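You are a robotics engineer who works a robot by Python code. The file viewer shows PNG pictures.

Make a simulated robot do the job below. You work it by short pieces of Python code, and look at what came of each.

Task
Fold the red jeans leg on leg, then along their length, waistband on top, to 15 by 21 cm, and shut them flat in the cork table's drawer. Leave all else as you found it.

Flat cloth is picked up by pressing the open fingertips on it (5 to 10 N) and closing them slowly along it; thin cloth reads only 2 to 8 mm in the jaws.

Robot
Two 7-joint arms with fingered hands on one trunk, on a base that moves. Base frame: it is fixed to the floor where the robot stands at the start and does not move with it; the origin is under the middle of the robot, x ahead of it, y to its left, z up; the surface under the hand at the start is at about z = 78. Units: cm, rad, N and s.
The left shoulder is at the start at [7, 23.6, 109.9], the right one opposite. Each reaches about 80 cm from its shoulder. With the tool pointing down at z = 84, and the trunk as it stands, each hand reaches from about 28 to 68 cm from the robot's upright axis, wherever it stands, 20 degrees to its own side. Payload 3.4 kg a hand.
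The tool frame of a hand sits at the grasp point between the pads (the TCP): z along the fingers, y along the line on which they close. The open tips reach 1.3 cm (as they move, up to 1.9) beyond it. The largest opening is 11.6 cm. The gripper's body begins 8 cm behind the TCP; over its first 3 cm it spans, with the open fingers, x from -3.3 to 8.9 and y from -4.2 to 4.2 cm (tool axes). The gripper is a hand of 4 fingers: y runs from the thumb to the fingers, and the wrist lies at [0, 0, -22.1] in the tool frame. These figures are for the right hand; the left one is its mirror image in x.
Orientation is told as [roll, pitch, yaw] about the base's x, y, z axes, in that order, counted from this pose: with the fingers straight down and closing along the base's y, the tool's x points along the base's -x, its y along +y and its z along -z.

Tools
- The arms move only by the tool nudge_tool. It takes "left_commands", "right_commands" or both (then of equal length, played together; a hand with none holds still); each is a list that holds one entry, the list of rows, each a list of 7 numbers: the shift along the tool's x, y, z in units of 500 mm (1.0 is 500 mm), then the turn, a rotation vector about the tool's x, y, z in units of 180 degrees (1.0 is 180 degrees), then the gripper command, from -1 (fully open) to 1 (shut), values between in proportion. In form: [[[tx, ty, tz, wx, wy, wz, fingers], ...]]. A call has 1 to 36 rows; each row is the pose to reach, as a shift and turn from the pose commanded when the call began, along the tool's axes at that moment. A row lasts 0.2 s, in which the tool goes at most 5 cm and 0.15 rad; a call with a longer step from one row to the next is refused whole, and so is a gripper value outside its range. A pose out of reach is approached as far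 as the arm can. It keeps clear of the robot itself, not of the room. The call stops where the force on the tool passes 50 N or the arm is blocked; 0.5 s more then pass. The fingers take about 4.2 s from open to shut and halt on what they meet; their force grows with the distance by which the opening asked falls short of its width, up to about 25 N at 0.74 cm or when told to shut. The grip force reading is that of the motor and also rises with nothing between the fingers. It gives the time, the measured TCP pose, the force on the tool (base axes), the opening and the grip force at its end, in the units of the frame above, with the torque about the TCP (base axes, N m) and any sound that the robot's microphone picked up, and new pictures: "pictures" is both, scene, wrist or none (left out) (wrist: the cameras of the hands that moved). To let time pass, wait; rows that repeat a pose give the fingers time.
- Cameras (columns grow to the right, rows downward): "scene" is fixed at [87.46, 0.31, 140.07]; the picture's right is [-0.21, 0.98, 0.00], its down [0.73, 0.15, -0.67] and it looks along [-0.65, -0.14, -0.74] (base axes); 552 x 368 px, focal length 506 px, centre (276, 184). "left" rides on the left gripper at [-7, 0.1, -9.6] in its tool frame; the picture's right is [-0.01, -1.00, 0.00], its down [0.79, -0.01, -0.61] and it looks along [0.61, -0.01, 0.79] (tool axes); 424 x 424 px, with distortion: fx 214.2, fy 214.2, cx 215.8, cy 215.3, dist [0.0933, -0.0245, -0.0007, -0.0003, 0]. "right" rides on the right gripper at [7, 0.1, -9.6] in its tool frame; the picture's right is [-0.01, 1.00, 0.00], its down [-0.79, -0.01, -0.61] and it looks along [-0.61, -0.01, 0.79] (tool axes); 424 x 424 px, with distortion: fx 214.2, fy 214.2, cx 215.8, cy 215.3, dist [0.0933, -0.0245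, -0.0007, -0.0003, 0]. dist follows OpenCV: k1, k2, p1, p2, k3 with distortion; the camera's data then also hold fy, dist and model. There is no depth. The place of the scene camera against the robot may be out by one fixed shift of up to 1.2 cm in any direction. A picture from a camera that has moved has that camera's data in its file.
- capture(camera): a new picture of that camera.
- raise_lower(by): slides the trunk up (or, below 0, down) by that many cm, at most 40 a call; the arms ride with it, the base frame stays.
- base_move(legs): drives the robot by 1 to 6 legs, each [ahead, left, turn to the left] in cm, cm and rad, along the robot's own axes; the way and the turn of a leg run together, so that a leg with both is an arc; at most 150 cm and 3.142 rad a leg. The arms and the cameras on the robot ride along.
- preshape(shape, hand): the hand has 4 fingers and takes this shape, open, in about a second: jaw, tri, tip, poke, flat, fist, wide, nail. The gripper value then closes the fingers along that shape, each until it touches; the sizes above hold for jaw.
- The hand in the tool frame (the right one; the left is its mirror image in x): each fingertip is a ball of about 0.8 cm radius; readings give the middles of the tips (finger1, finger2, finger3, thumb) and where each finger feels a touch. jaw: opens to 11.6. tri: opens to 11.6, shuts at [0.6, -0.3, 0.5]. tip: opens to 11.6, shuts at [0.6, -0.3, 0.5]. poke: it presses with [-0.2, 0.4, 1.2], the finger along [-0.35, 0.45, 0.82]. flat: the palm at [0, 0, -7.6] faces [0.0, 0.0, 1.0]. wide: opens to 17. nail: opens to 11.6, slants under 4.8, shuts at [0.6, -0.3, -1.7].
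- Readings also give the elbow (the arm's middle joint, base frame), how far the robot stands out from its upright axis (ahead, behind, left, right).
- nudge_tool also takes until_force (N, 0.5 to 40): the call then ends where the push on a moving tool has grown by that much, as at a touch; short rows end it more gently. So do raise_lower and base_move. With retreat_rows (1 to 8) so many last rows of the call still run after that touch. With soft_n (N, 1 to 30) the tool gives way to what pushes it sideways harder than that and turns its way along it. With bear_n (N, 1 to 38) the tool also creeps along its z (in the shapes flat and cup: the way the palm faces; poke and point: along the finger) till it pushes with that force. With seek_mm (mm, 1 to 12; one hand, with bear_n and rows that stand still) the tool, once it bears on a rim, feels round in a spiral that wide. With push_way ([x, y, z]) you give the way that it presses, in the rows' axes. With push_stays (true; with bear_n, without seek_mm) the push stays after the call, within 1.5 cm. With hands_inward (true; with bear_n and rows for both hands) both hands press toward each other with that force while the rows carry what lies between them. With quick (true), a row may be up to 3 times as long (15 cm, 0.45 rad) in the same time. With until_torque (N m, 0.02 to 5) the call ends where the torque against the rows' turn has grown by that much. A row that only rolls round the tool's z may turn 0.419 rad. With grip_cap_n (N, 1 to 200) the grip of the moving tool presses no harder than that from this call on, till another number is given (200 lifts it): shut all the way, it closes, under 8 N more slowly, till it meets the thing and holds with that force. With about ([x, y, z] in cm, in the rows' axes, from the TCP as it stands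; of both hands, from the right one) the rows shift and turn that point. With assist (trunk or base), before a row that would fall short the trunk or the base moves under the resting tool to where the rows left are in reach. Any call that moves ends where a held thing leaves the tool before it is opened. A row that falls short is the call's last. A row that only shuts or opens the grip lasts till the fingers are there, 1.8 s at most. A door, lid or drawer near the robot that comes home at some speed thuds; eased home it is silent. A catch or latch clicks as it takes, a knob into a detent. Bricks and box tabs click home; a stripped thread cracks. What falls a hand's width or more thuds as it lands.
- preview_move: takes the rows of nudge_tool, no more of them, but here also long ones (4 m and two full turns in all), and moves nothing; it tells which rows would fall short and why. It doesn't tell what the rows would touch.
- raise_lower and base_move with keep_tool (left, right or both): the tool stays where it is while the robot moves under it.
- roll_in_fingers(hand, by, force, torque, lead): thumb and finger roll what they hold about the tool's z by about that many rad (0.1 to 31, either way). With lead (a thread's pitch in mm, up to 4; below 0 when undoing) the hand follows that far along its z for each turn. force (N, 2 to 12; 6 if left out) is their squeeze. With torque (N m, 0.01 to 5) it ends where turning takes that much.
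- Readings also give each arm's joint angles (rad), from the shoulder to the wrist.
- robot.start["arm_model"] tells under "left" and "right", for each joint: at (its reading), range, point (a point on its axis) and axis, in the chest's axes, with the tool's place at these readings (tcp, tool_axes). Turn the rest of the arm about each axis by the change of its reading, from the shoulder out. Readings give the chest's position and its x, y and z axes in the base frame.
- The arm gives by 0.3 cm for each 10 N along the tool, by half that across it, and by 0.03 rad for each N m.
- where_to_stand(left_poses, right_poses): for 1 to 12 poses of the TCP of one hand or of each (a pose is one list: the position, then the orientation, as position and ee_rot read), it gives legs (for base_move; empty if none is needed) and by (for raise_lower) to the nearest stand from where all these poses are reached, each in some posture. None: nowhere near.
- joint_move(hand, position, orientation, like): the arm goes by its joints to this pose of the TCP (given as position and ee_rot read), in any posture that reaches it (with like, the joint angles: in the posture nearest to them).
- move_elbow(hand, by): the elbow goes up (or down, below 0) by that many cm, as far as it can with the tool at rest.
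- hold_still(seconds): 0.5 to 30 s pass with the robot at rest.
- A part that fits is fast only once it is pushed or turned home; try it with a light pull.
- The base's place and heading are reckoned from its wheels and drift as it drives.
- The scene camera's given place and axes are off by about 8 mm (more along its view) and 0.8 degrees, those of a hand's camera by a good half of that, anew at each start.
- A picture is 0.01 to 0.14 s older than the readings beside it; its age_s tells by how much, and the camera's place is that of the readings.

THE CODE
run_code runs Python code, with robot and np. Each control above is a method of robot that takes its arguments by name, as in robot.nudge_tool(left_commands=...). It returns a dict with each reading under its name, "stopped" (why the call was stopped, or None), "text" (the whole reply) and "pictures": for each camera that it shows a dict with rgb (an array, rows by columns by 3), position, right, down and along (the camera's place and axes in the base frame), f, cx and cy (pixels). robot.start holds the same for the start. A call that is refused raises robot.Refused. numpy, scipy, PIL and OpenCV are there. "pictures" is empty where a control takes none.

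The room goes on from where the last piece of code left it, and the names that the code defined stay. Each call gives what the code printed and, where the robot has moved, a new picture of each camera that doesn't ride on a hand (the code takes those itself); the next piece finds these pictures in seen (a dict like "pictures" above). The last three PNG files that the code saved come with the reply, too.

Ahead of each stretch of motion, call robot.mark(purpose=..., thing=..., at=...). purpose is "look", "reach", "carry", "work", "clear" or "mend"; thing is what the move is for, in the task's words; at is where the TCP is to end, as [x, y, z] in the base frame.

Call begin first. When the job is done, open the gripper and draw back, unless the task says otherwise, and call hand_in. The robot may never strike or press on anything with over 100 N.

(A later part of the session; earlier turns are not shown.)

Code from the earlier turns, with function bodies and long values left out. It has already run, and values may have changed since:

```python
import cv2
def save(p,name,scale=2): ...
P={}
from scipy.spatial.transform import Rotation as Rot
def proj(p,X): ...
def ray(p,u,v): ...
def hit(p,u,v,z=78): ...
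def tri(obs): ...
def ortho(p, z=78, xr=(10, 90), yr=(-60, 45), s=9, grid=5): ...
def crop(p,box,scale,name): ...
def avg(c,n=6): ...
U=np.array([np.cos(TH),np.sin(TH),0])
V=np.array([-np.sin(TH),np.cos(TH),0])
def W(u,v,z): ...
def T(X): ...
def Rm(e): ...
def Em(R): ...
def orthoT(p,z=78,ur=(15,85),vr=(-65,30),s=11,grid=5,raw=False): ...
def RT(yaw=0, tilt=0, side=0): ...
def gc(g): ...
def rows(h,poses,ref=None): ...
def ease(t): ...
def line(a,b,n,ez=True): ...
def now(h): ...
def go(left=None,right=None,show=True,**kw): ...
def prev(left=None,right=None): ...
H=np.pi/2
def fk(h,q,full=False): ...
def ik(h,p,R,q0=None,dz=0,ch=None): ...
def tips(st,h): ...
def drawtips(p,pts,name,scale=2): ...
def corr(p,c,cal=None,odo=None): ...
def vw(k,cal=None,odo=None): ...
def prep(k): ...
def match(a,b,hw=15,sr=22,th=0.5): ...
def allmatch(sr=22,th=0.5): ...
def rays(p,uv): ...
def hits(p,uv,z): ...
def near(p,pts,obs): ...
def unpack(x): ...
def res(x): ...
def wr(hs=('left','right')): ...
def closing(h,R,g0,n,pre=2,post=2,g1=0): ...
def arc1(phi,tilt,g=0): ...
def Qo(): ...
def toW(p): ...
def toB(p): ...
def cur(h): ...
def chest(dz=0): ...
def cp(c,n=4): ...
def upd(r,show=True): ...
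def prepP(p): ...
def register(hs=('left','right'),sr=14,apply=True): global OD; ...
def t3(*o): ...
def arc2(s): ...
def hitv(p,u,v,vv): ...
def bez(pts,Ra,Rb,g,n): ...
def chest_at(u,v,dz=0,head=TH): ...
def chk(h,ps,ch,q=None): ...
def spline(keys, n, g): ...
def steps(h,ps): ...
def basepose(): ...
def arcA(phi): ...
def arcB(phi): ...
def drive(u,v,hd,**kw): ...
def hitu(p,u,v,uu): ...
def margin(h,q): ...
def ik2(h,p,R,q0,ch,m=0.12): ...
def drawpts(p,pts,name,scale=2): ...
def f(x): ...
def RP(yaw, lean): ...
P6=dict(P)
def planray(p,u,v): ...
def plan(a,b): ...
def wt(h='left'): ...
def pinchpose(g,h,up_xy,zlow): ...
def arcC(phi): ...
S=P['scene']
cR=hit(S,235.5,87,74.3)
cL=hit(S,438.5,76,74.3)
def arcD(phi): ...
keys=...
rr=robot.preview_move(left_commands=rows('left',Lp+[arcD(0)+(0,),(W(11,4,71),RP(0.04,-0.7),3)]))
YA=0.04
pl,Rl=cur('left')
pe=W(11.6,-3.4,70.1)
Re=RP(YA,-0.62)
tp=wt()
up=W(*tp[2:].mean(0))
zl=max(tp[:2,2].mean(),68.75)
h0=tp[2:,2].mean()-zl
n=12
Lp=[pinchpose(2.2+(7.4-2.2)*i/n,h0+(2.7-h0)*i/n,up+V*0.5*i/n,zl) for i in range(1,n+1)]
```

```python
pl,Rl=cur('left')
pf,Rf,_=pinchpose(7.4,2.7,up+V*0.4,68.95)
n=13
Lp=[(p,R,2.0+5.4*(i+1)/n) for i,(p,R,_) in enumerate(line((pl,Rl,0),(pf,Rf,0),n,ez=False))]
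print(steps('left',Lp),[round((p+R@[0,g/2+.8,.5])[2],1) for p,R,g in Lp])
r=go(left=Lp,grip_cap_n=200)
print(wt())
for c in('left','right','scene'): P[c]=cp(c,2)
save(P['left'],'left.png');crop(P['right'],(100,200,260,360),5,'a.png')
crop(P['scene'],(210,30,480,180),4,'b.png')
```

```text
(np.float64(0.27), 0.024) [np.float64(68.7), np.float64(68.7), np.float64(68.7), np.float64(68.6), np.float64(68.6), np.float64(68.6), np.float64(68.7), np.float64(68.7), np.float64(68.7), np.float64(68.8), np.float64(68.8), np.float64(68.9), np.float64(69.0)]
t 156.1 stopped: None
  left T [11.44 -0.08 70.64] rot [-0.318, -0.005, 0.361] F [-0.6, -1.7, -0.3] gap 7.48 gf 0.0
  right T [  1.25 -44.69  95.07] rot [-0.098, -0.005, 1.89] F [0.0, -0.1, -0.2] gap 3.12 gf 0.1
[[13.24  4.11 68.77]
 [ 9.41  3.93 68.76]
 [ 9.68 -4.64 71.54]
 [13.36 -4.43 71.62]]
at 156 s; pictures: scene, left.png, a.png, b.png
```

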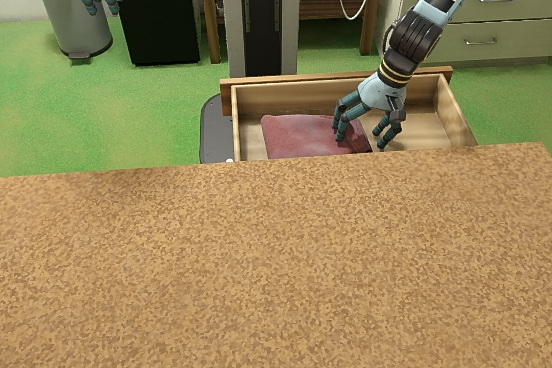

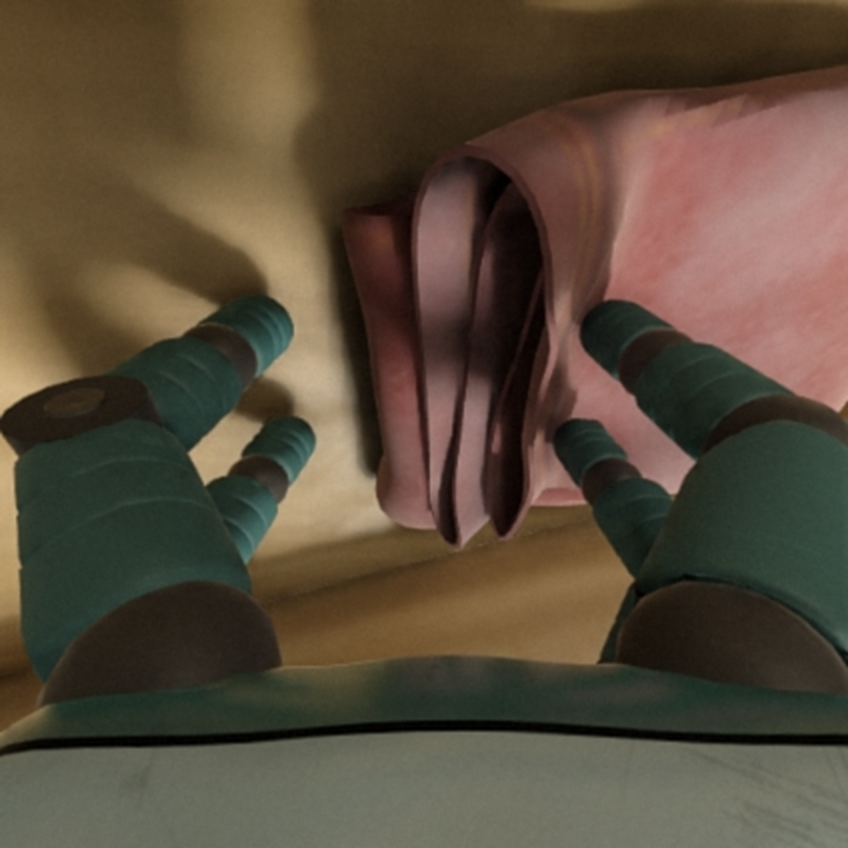

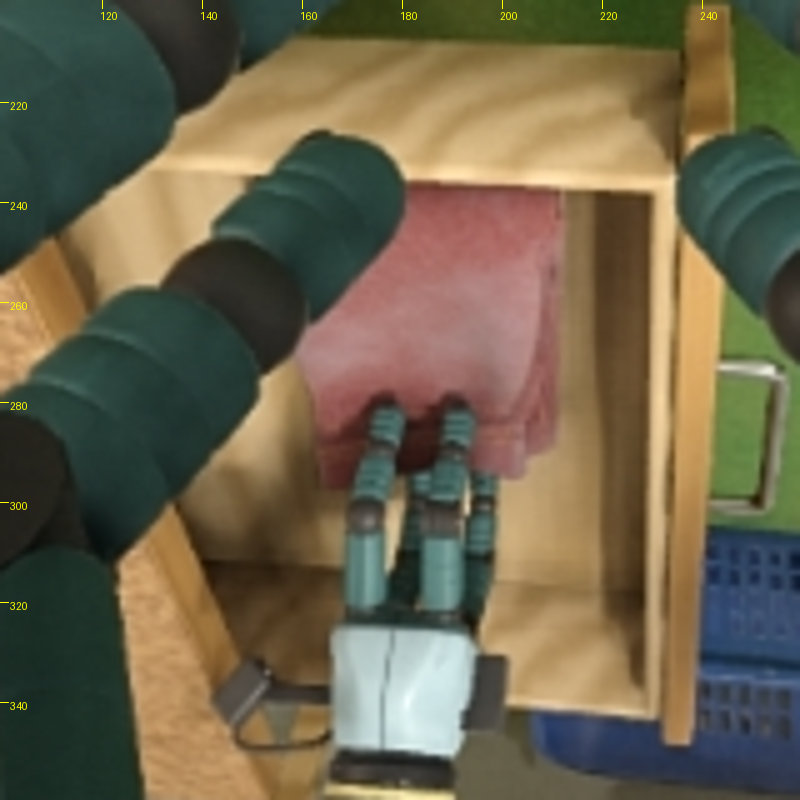

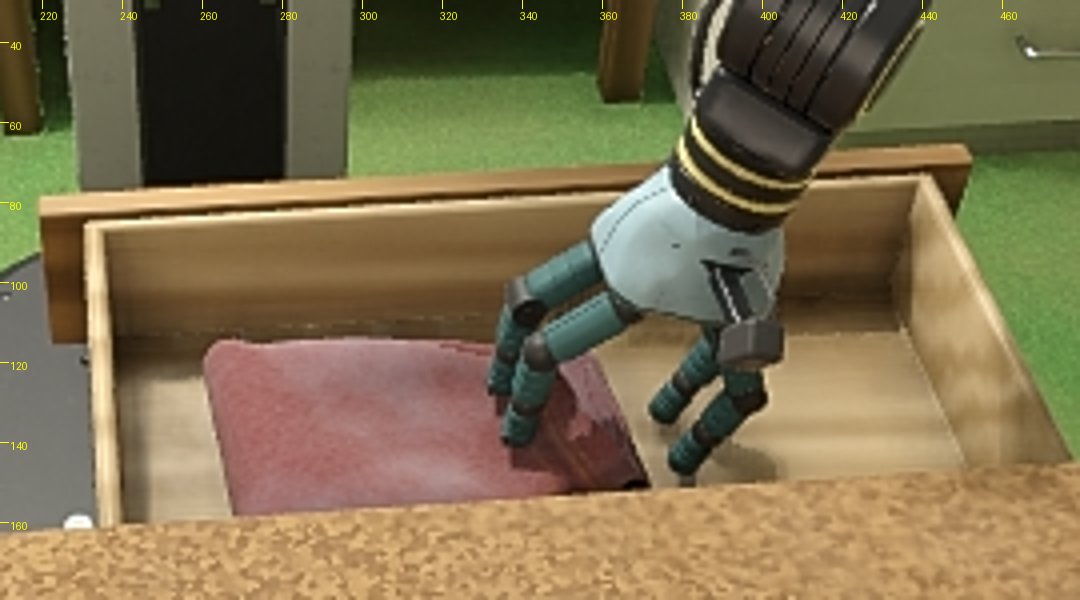

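```python
pl,Rl=cur('left')
robot.mark(purpose='work',thing='folded red jeans, smooth the waistband',at=toB(W(11.4,4.6,70.5)))
r=go(left=line((pl,Rl,7.4),(W(11.5,3.4,70.55),RP(YA,-0.24),7.4),8))
print(wt())
for c in('left','right','scene'): P[c]=cp(c,2)
save(P['left'],'left.png');crop(P['right'],(100,200,260,360),5,'a.png')
crop(P['scene'],(210,30,480,180),4,'b.png')
```

```text
t 158.3 stopped: None
  left T [11.44  3.42 70.59] rot [-0.232, -0.002, 0.361] F [0.0, -2.5, 0.4] gap 7.48 gf 0.0
  right T [  1.24 -44.7   95.07] rot [-0.098, -0.005, 1.89] F [0.2, 0.2, -0.4] gap 3.12 gf 0.0
[[13.22  7.76 69.07]
 [ 9.4   7.58 69.07]
 [ 9.67 -1.28 71.14]
 [13.37 -0.99 71.18]]
at 158 s; pictures: scene, left.png, a.png, b.png
```

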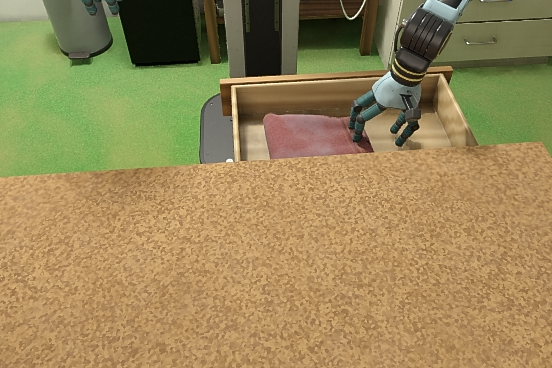

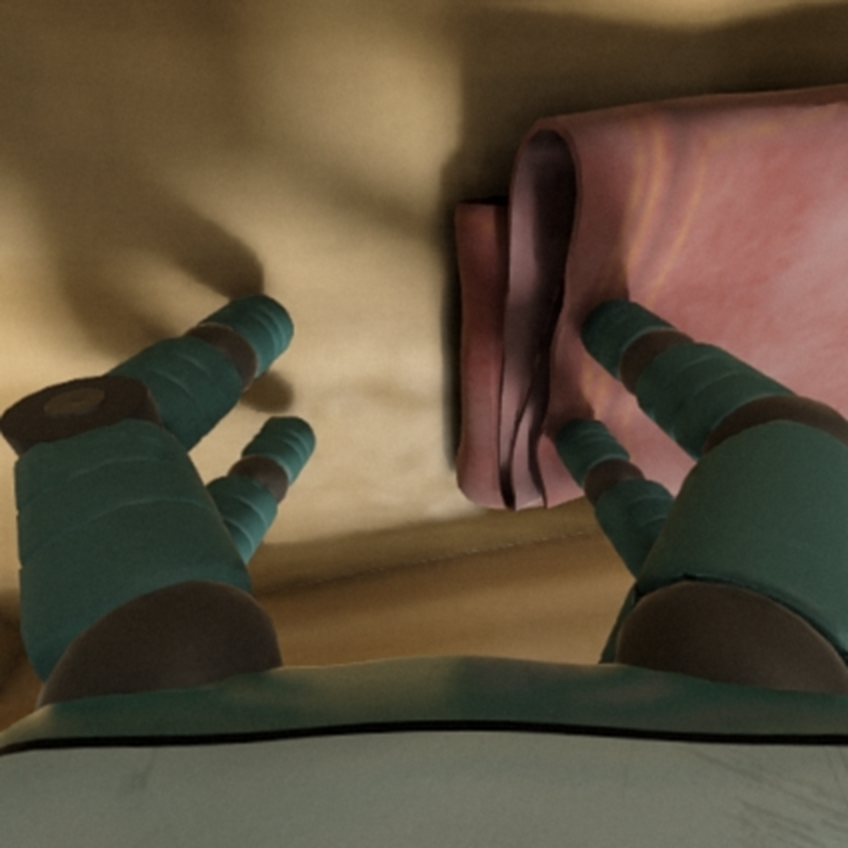

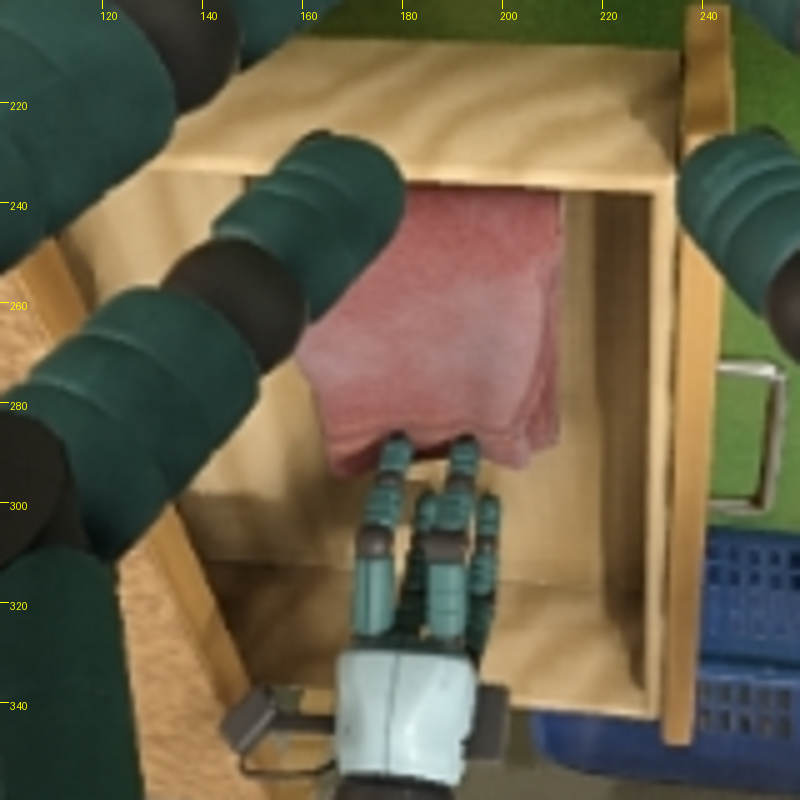

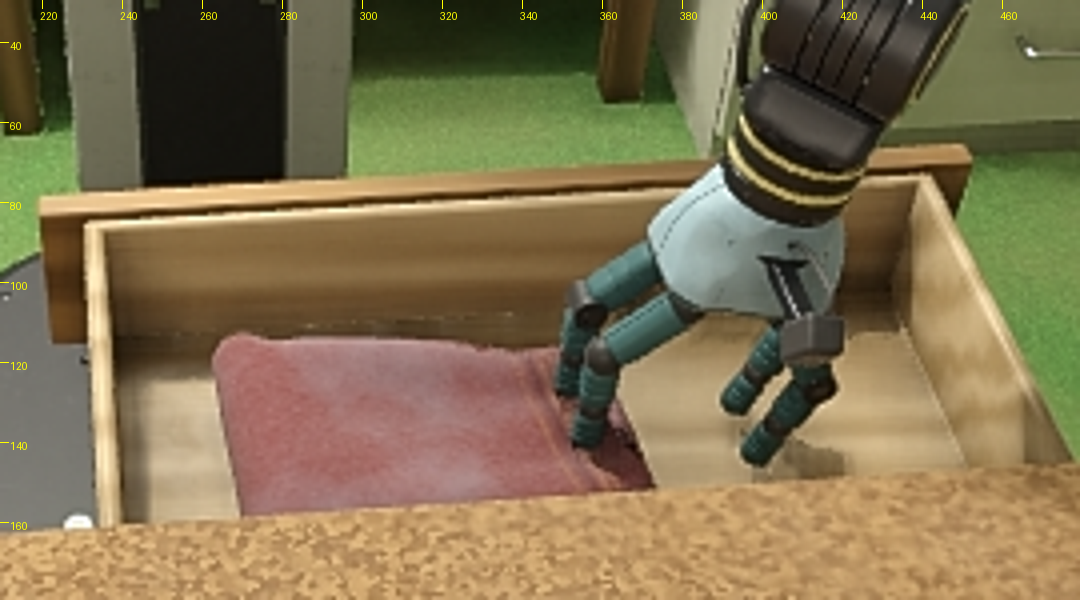

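```python
pl,Rl=cur('left')
robot.mark(purpose='clear',thing='folded red jeans',at=toB(W(10.5,-2,85)))
r=go(left=bez([pl,W(11.4,3.8,77),W(11,-2,85)],Rl,RP(0.04,-0.2),7.4,9))
for c in('left','right','scene'): P[c]=cp(c,6)
P7=dict(P)
crop(P['left'],(130,0,424,220),4,'c.png');crop(P['right'],(120,215,240,315),9,'a.png')
crop(P['scene'],(240,90,400,170),7,'b.png')
```

```text
t 160.9 stopped: None
  left T [11.03 -1.98 85.02] rot [-0.202, 0.0, 0.363] F [-0.3, -0.9, 0.1] gap 7.44 gf 0.0
  right T [  1.25 -44.69  95.07] rot [-0.098, -0.005, 1.89] F [0.3, 0.0, -0.4] gap 3.12 gf 0.1
at 161 s; pictures: scene, c.png, a.png, b.png
```

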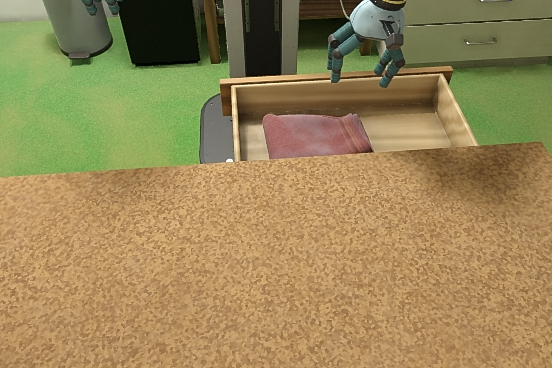

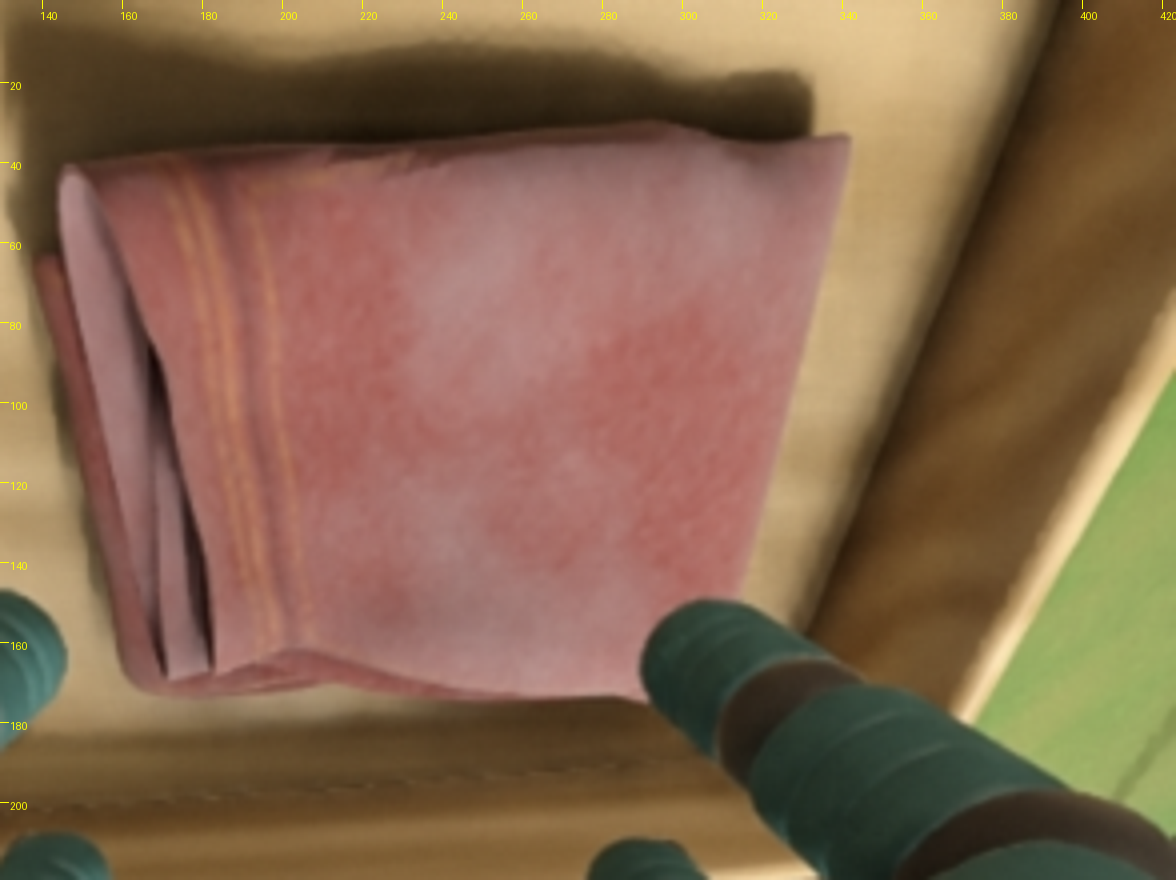

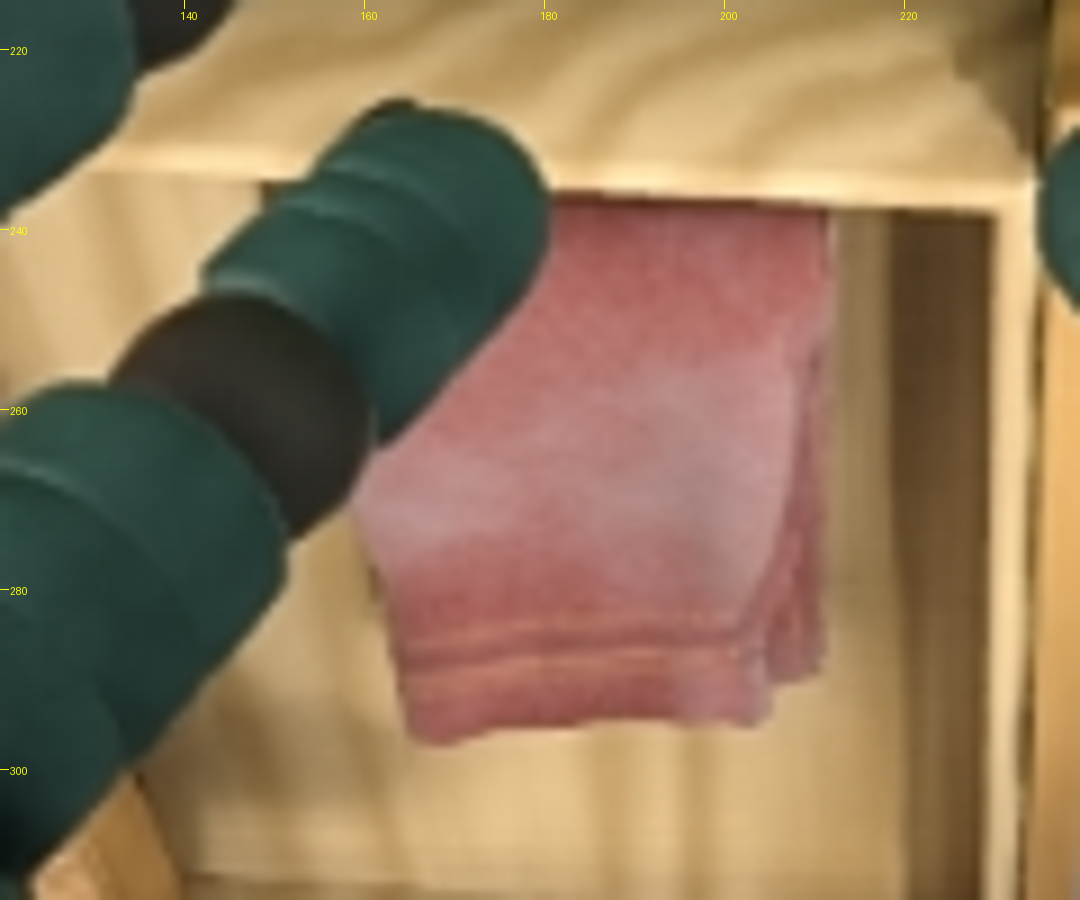

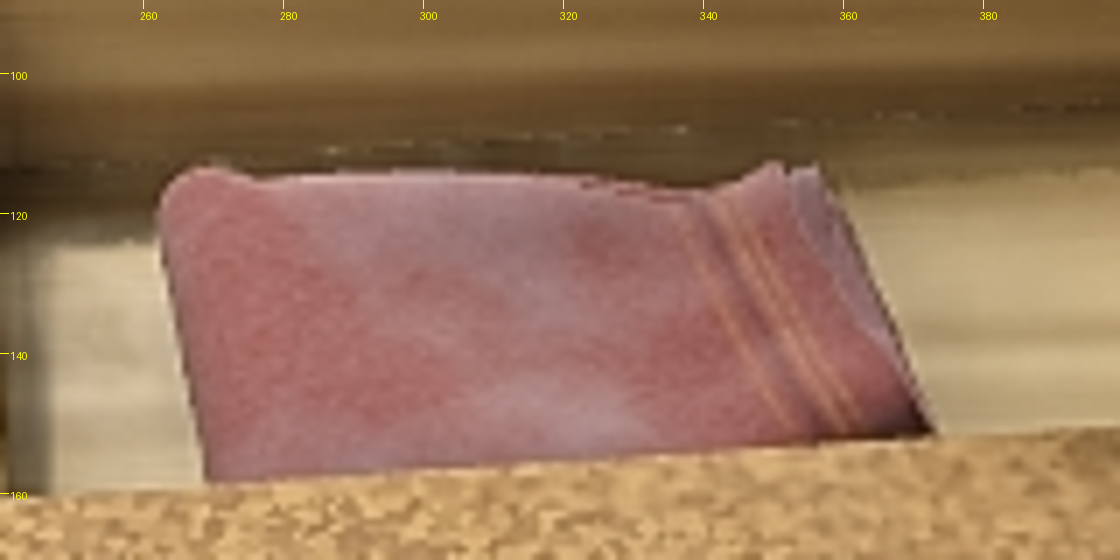

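```python
S,L,R_=P['scene'],P['left'],P['right']
print('waist far top',t3((L,152,46),(R_,167,296.5)))
print('waist near',t3((L,183,167),(R_,203,294.5)),t3((L,183,167),(S,350,113)))
print('seam far',t3((L,186,45),(R_,165,287.5)),'seam near',t3((L,201,161),(R_,202,285.5)))
print('foldA near',t3((L,164,170),(R_,210,289)))
print('crotch',t3((L,232,36),(R_,158.5,270)))
for z in(69,69.5,70):
    A=[T(hit(L,u,v,z))[:2] for u,v in((138,64),(160,168))]; B=[T(hit(L,u,v,z))[:2] for u,v in((342,34),(316,148))]
    print(z,np.round(A,1).tolist(),np.round(B,1).tolist(),'scene B near',T(hit(S,262.5,118,z)).round(1))
pts=[hit(L,u,v,z) for u,v,z in((138,64,69.3),(160,168,69.3),(168,173,69.3),(342,34,69.2),(316,148,69.5),(293,30,70.5),(146,41,71.8),(200,36,71),(290,175,70.5),(250,174,70))]
pts.append(hit(S,263,117,69.6)+0.8*U)
print(cv2.minAreaRect(np.array([T(p)[:2] for p in pts],np.float32)))
orthoT(L,z=69.8,ur=(-3,25),vr=(-26,8),s=28).save('o1.png')
```

```text
waist far top (array([17. ,  1. , 72.2]), array([0.2, 0.2]))
waist near (array([ 7. , -1. , 72.1]), array([0.11, 0.11])) (array([ 7. , -1.3, 72.3]), array([0.3, 0.3]))
seam far (array([17.3, -1.8, 71.4]), array([0.14, 0.14])) seam near (array([ 7.3, -3.2, 71. ]), array([0.04, 0.04]))
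foldA near (array([ 5.5,  1.1, 69.1]), array([0.04, 0.04]))
crotch (array([18.6, -6.3, 69.4]), array([0.24, 0.24]))
69 [[15.8, 2.4], [5.7, 1.6]] [[19.0, -17.7], [7.6, -19.4]] scene B near [  3.1 -18.8  69. ]
69.5 [[15.9, 2.4], [5.9, 1.6]] [[19.0, -17.3], [7.8, -19.0]] scene B near [  3.7 -18.8  69.5]
70 [[15.9, 2.3], [6.1, 1.6]] [[18.9, -17.0], [8.0, -18.6]] scene B near [  4.2 -18.9  70. ]
((11.609283447265625, -8.302742004394531), (14.705371856689453, 21.371973037719727), 0.052879467606544495)
at 161 s; pictures: o1.png
```

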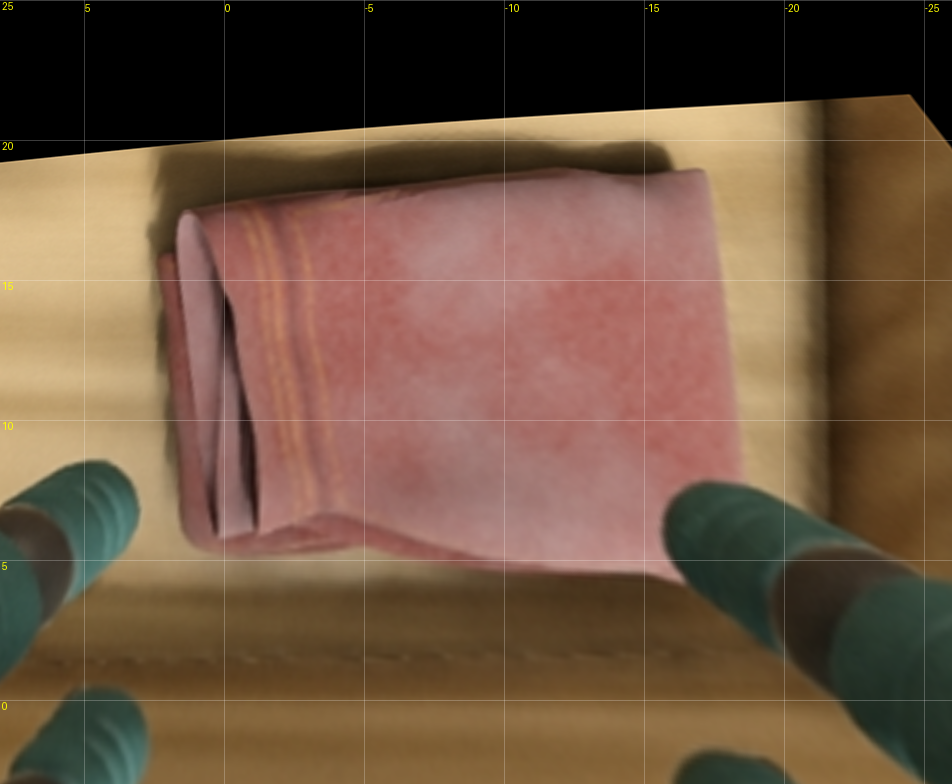

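```python
pr,Rr_=cur('right');pl,Rl=cur('left')
for vv,tl,yw in((-13.5,0.95,0),(-13.5,0.95,0.2)):
    RC=Rot.from_rotvec([0,0,yw]).as_matrix()@RT(H,tl)
    Rp=bez([pr,W(-4,-30,82),W(-9,-16,73),W(-6,vv,70.5)],Rr_,RC,0,18)
    Lp=line((pl,Rl,7.4),(W(4,20,93),RP(0.04,0),7.4),18)
    ext=[(W(pu,vv,70.5),RC,0) for pu in(0,6,12,18,23)]
    rr=robot.preview_move(left_commands=rows('left',Lp+[Lp[-1]]*5),right_commands=rows('right',Rp+ext)); print(steps('right',Rp),rr['text'][:330])
    chk('right',[p[:2] for p in Rp[5::6]+ext[1::2]+ext[-1:]],chest())
```

```text
(np.float64(3.51), 0.061) every row is in reach
left fingertips at the last pose, as now bent (base frame): [[-2.1, 25.7, 92.5], [-5.7, 24.3, 92.5], [-2.5, 15.9, 92.5], [0.9, 17.2, 92.5]]
right fingertips at the last pose, as now bent (base frame): [[25.9, -7.2, 68.2], [24.7, -3.7, 68.2], [27.4, -2.8, 72.2], [28.5, -6.3, 72.2]]
  right [ -3. -32.  85.] [ 1.6   1.06 -1.66  2.47 -1.95  1.46  1.44] 0.0 [-18. -62. 107.]
  right [ -7. -18.  74.] [ 1.23  0.33 -1.97  2.28 -2.77  1.76  2.05] 0.0 [ -9. -46.  97.]
  right [ -6. -14.  70.] [ 1.28 -0.06 -2.24  1.98 -2.84  1.8   2.35] 0.0 [ -9. -36.  98.]
  right [  6. -14.  70.] [ 1.39  0.04 -2.2   1.75 -2.81  1.45  2.2 ] 0.0 [ -7. -38. 101.]
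  right [ 18. -14.  70.] [ 1.4   0.01 -2.16  1.33 -2.73  1.1   2.01] 0.0 [ -7. -37. 101.]
  right [ 23. -14.  70.] [ 1.37 -0.05 -2.15  1.07 -2.67  0.93  1.9 ] 0.0 [ -8. -36. 100.]
(np.float64(3.51), 0.063) right hand would fall short: row 8 (row 8: joint 4 at its end (1 is at the shoulder); short by 2.2 cm and 0.052 rad; another posture of the arm reaches the last pose; with assist the robot looks for a place from which the rows are in reach)
left fingertips at the last pose, as now bent (base frame): [[-2.1, 25.7, 92.5], [-5.7, 2
  right [ -3. -32.  85.] [ 1.6   1.1  -1.66  2.48 -1.95  1.42  1.36] 0.0 [-19. -62. 107.]
  right [ -7. -18.  74.] [ 1.26  0.42 -2.    2.34 -2.84  1.63  1.95] 0.0 [-10. -48.  98.]
  right [ -6. -14.  70.] [ 1.48 -0.12 -2.4   2.08 -2.84  1.63  2.45] 0.0 [ -7. -34. 103.]
  right [  6. -14.  70.] [ 1.59 -0.01 -2.4   1.84 -2.83  1.25  2.33] 0.0 [ -7. -37. 106.]
  right [ 18. -14.  70.] [ 1.58 -0.02 -2.41  1.43 -2.76  0.87  2.18] 0.0 [ -7. -37. 105.]
  right [ 23. -14.  70.] [ 1.53 -0.06 -2.42  1.18 -2.69  0.7   2.09] 0.0 [ -7. -36. 104.]
at 161 s; pictures: scene
```

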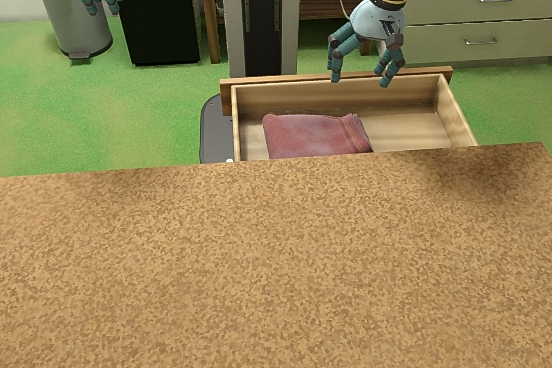

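```python
vv=-14.2; RC=RT(H,0.95)
Rp=bez([pr,W(-4,-30,82),W(-9,-16.5,73),W(-5.6,vv,70.5)],Rr_,RC,0,18)
Lp=line((pl,Rl,7.4),(W(4,20,93),RP(0.04,0),7.4),18)
rr=robot.preview_move(left_commands=rows('left',Lp),right_commands=rows('right',Rp)); print(rr['text'][:100])
if 'every row is in reach' in rr['text']:
    robot.mark(purpose='reach',thing="cork table's drawer front",at=toB(W(-4,vv,70.5)))
    r=go(left=Lp,right=Rp); print(r['right_joint angles'])
    wr(['right'])
```

```text
every row is in reach
left fingertips at the last pose, as now bent (base frame): [[-2.1, 25.7, 92.5
t 166.0 stopped: None
  left T [ 4.08 20.1  93.  ] rot [-0.003, 0.002, 0.361] F [0.3, -0.5, -0.3] gap 7.44 gf 0.0
  right T [ -5.6  -14.29  70.5 ] rot [-0.949, 0.005, 1.89] F [-0.4, -1.2, 1.1] gap 0.04 gf 2.6
[1.36, -0.094, -2.299, 2.004, -2.768, 1.777, 2.435]
at 166 s; pictures: scene, right.png
```

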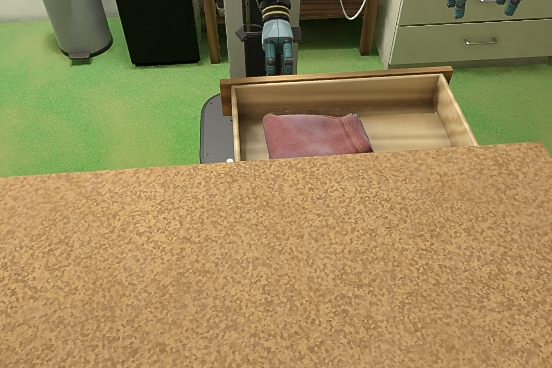

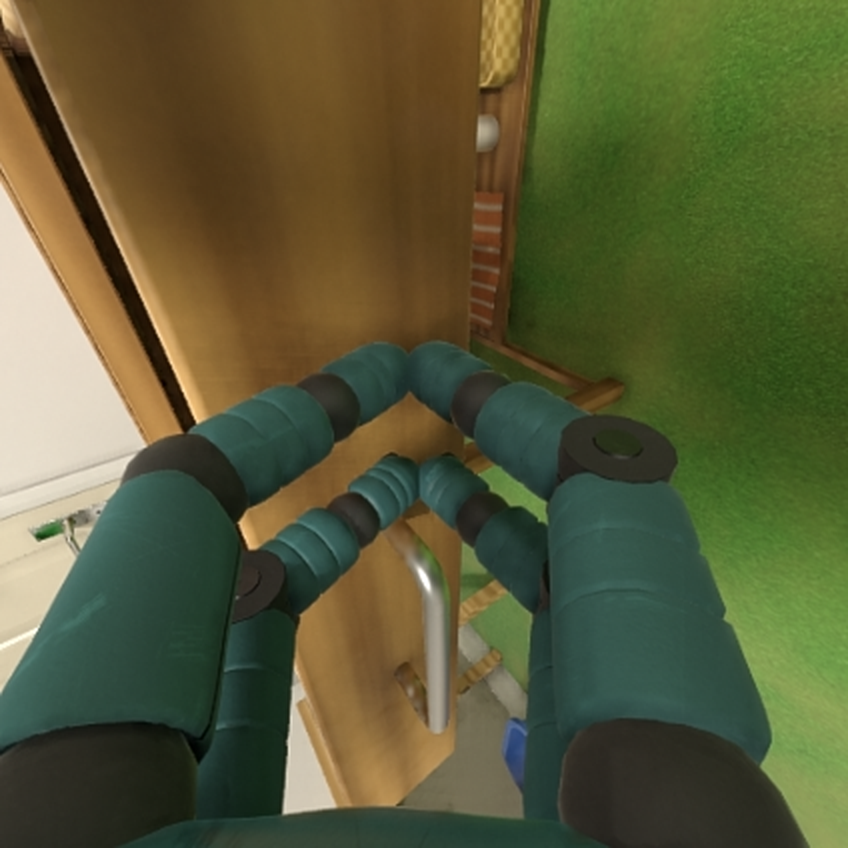

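```python
robot.mark(purpose='work',thing="cork table's drawer, push shut",at=toB(W(22.8,vv,70.5)))
pr,Rr_=cur('right')
r=go(right=line((pr,Rr_,0),(W(20.5,vv,70.5),RC,0),28))
print(r.get('right_touch'))
if not r['stopped']:
    pr,Rr_=cur('right')
    r=go(right=line((pr,Rr_,0),(pr+3.6*U,Rr_,0),14,ez=False),until_force=8)
    print(r['text'][-400:])
wr(['right'])
```

```text
t 172.1 stopped: None
  left T [ 4.05 20.1  93.02] rot [-0.003, 0.002, 0.361] F [0.5, -0.3, -0.4] gap 7.44 gf 0.0
  right T [ 20.15 -14.01  70.51] rot [-0.949, -0.003, 1.899] F [-7.5, -3.3, 0.7] gap 0.0 gf 24.6
None
t 175.7 stopped: stopped in row 14 (right hand): the force on the tool changed by as much as was asked; the commanded pose now lies on the row's line, as far along as the tool got
  left T [ 4.07 20.11 93.  ] rot [-0.003, 0.002, 0.361] F [0.6, -0.2, -0.2] gap 7.44 gf 0.1
  right T [ 23.33 -14.    70.52] rot [-0.948, -0.003, 1.899] F [-4.6, -2.0, 1.7] gap 0.0 gf 25.0
[-57.5, 36.5]
robot x, y, heading: [-33.72, -27.43, 0.319]
stands out: [65.0, 26.0, 55.0, 30.0]
chest position: [-33.57, -27.3, 106.87]
chest axes: [[0.9487, 0.3161, -0.002], [-0.3162, 0.9487, -0.0017], [0.0014, 0.0023, 1.0]]
heard: thud
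stopped in row 14 (right hand): the force on the tool changed by as much as was asked; the commanded pose now lies on the row's line, as far along as the tool got
at 176 s; pictures: scene, right.png
```

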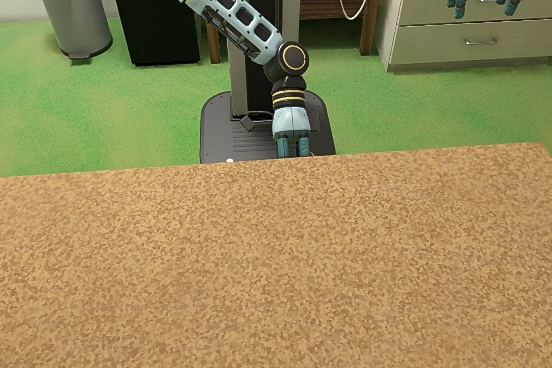

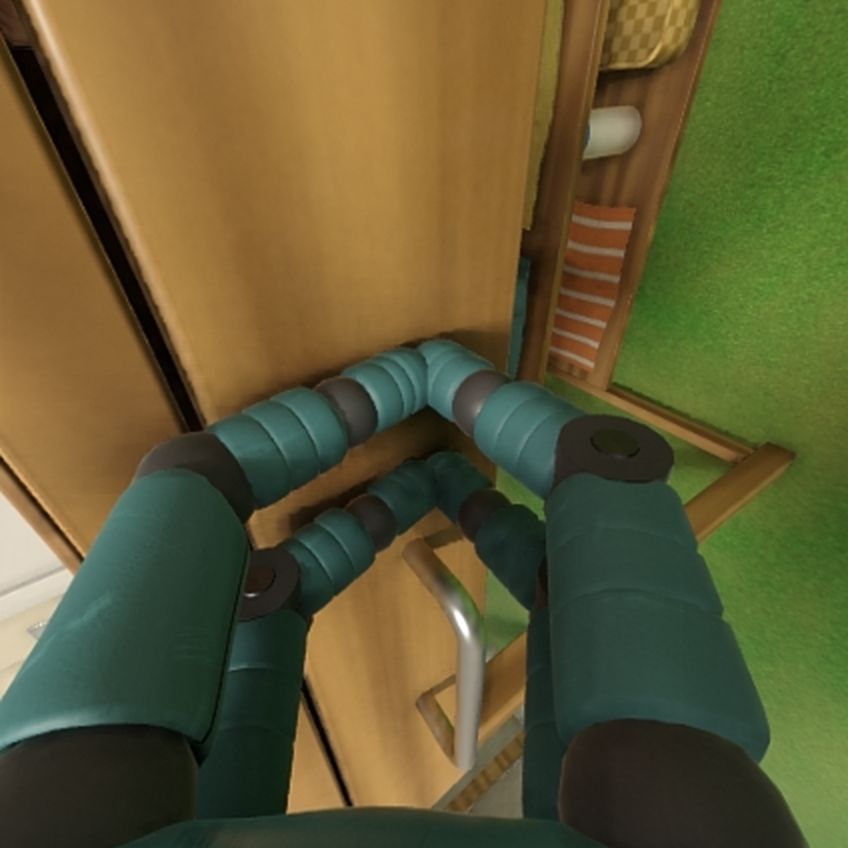

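```python
robot.mark(purpose='clear',thing="cork table's drawer",at=toB(W(8,-20,78)))
pr,Rr_=cur('right')
Rp=spline([(0,pr,Rr_),(0.3,W(18.5,-14.5,72.5),RT(H,0.93)),(1,W(8,-20,78),RT(H,0.8))],20,lambda s:0 if s<0.2 else 11.6)
Lp=[cur('left')+(11.6,)]*20
r=go(left=Lp,right=Rp)
P['right']=cp('right',8); save(P['right'],'right.png')
crop(P['right'],(60,60,260,260),5,'a.png')
```

```text
t 180.2 stopped: None
  left T [ 4.07 20.09 93.01] rot [-0.003, 0.002, 0.361] F [0.2, -0.5, 0.1] gap 11.6 gf 0.1
  right T [  8.12 -20.07  77.91] rot [-0.805, 0.0, 1.895] F [0.5, -1.1, 0.3] gap 11.56 gf 0.0
at 180 s; pictures: scene, right.png, a.png
```

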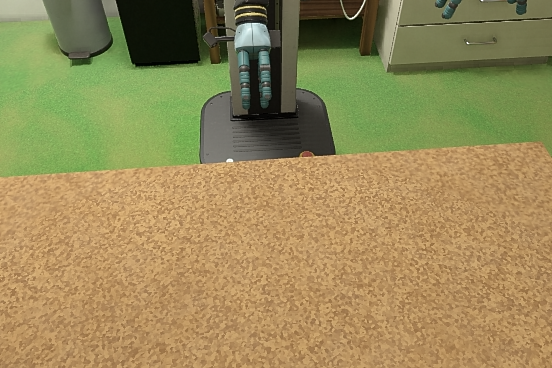

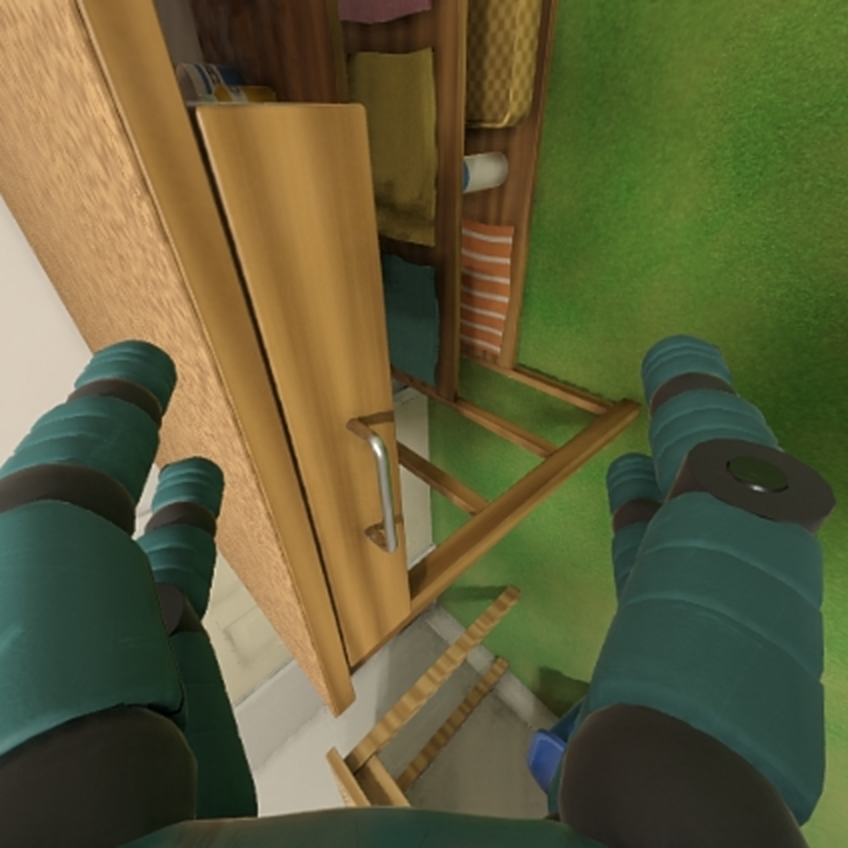

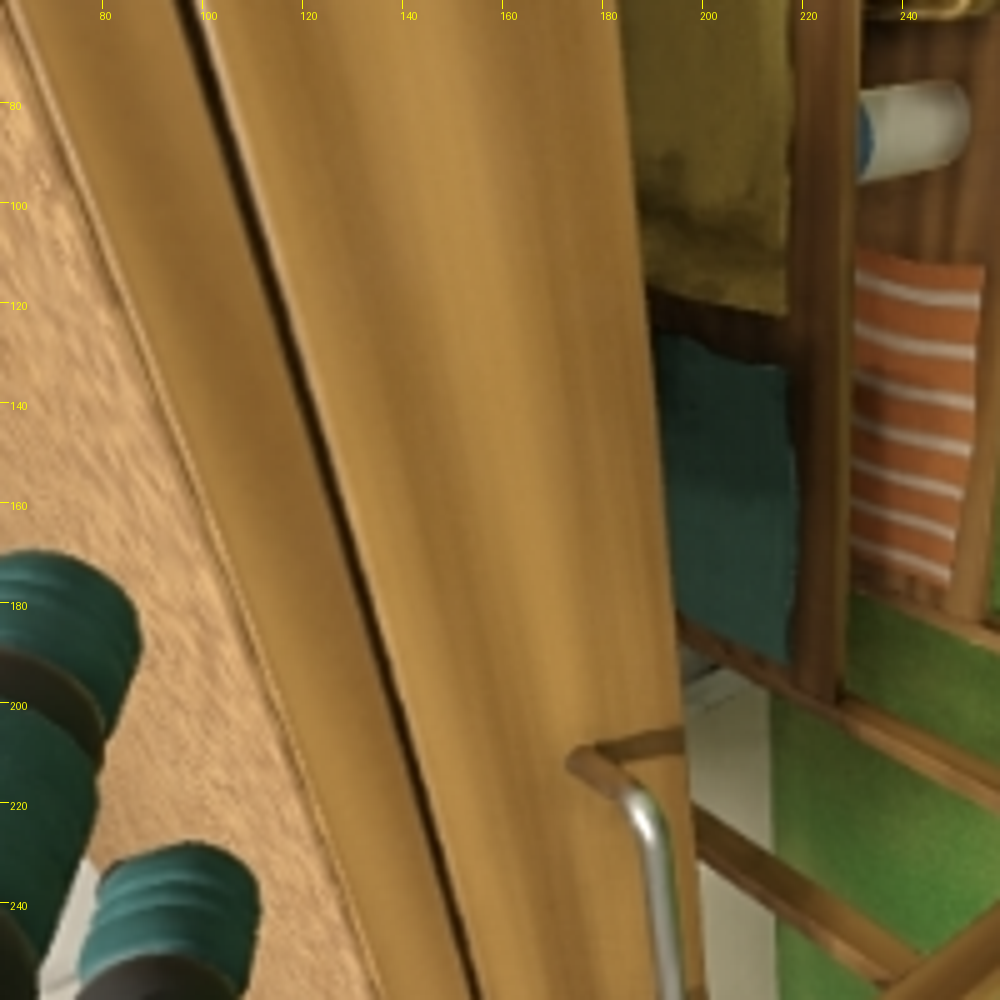

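Request:
hand_in()

```text
Handed in.
```

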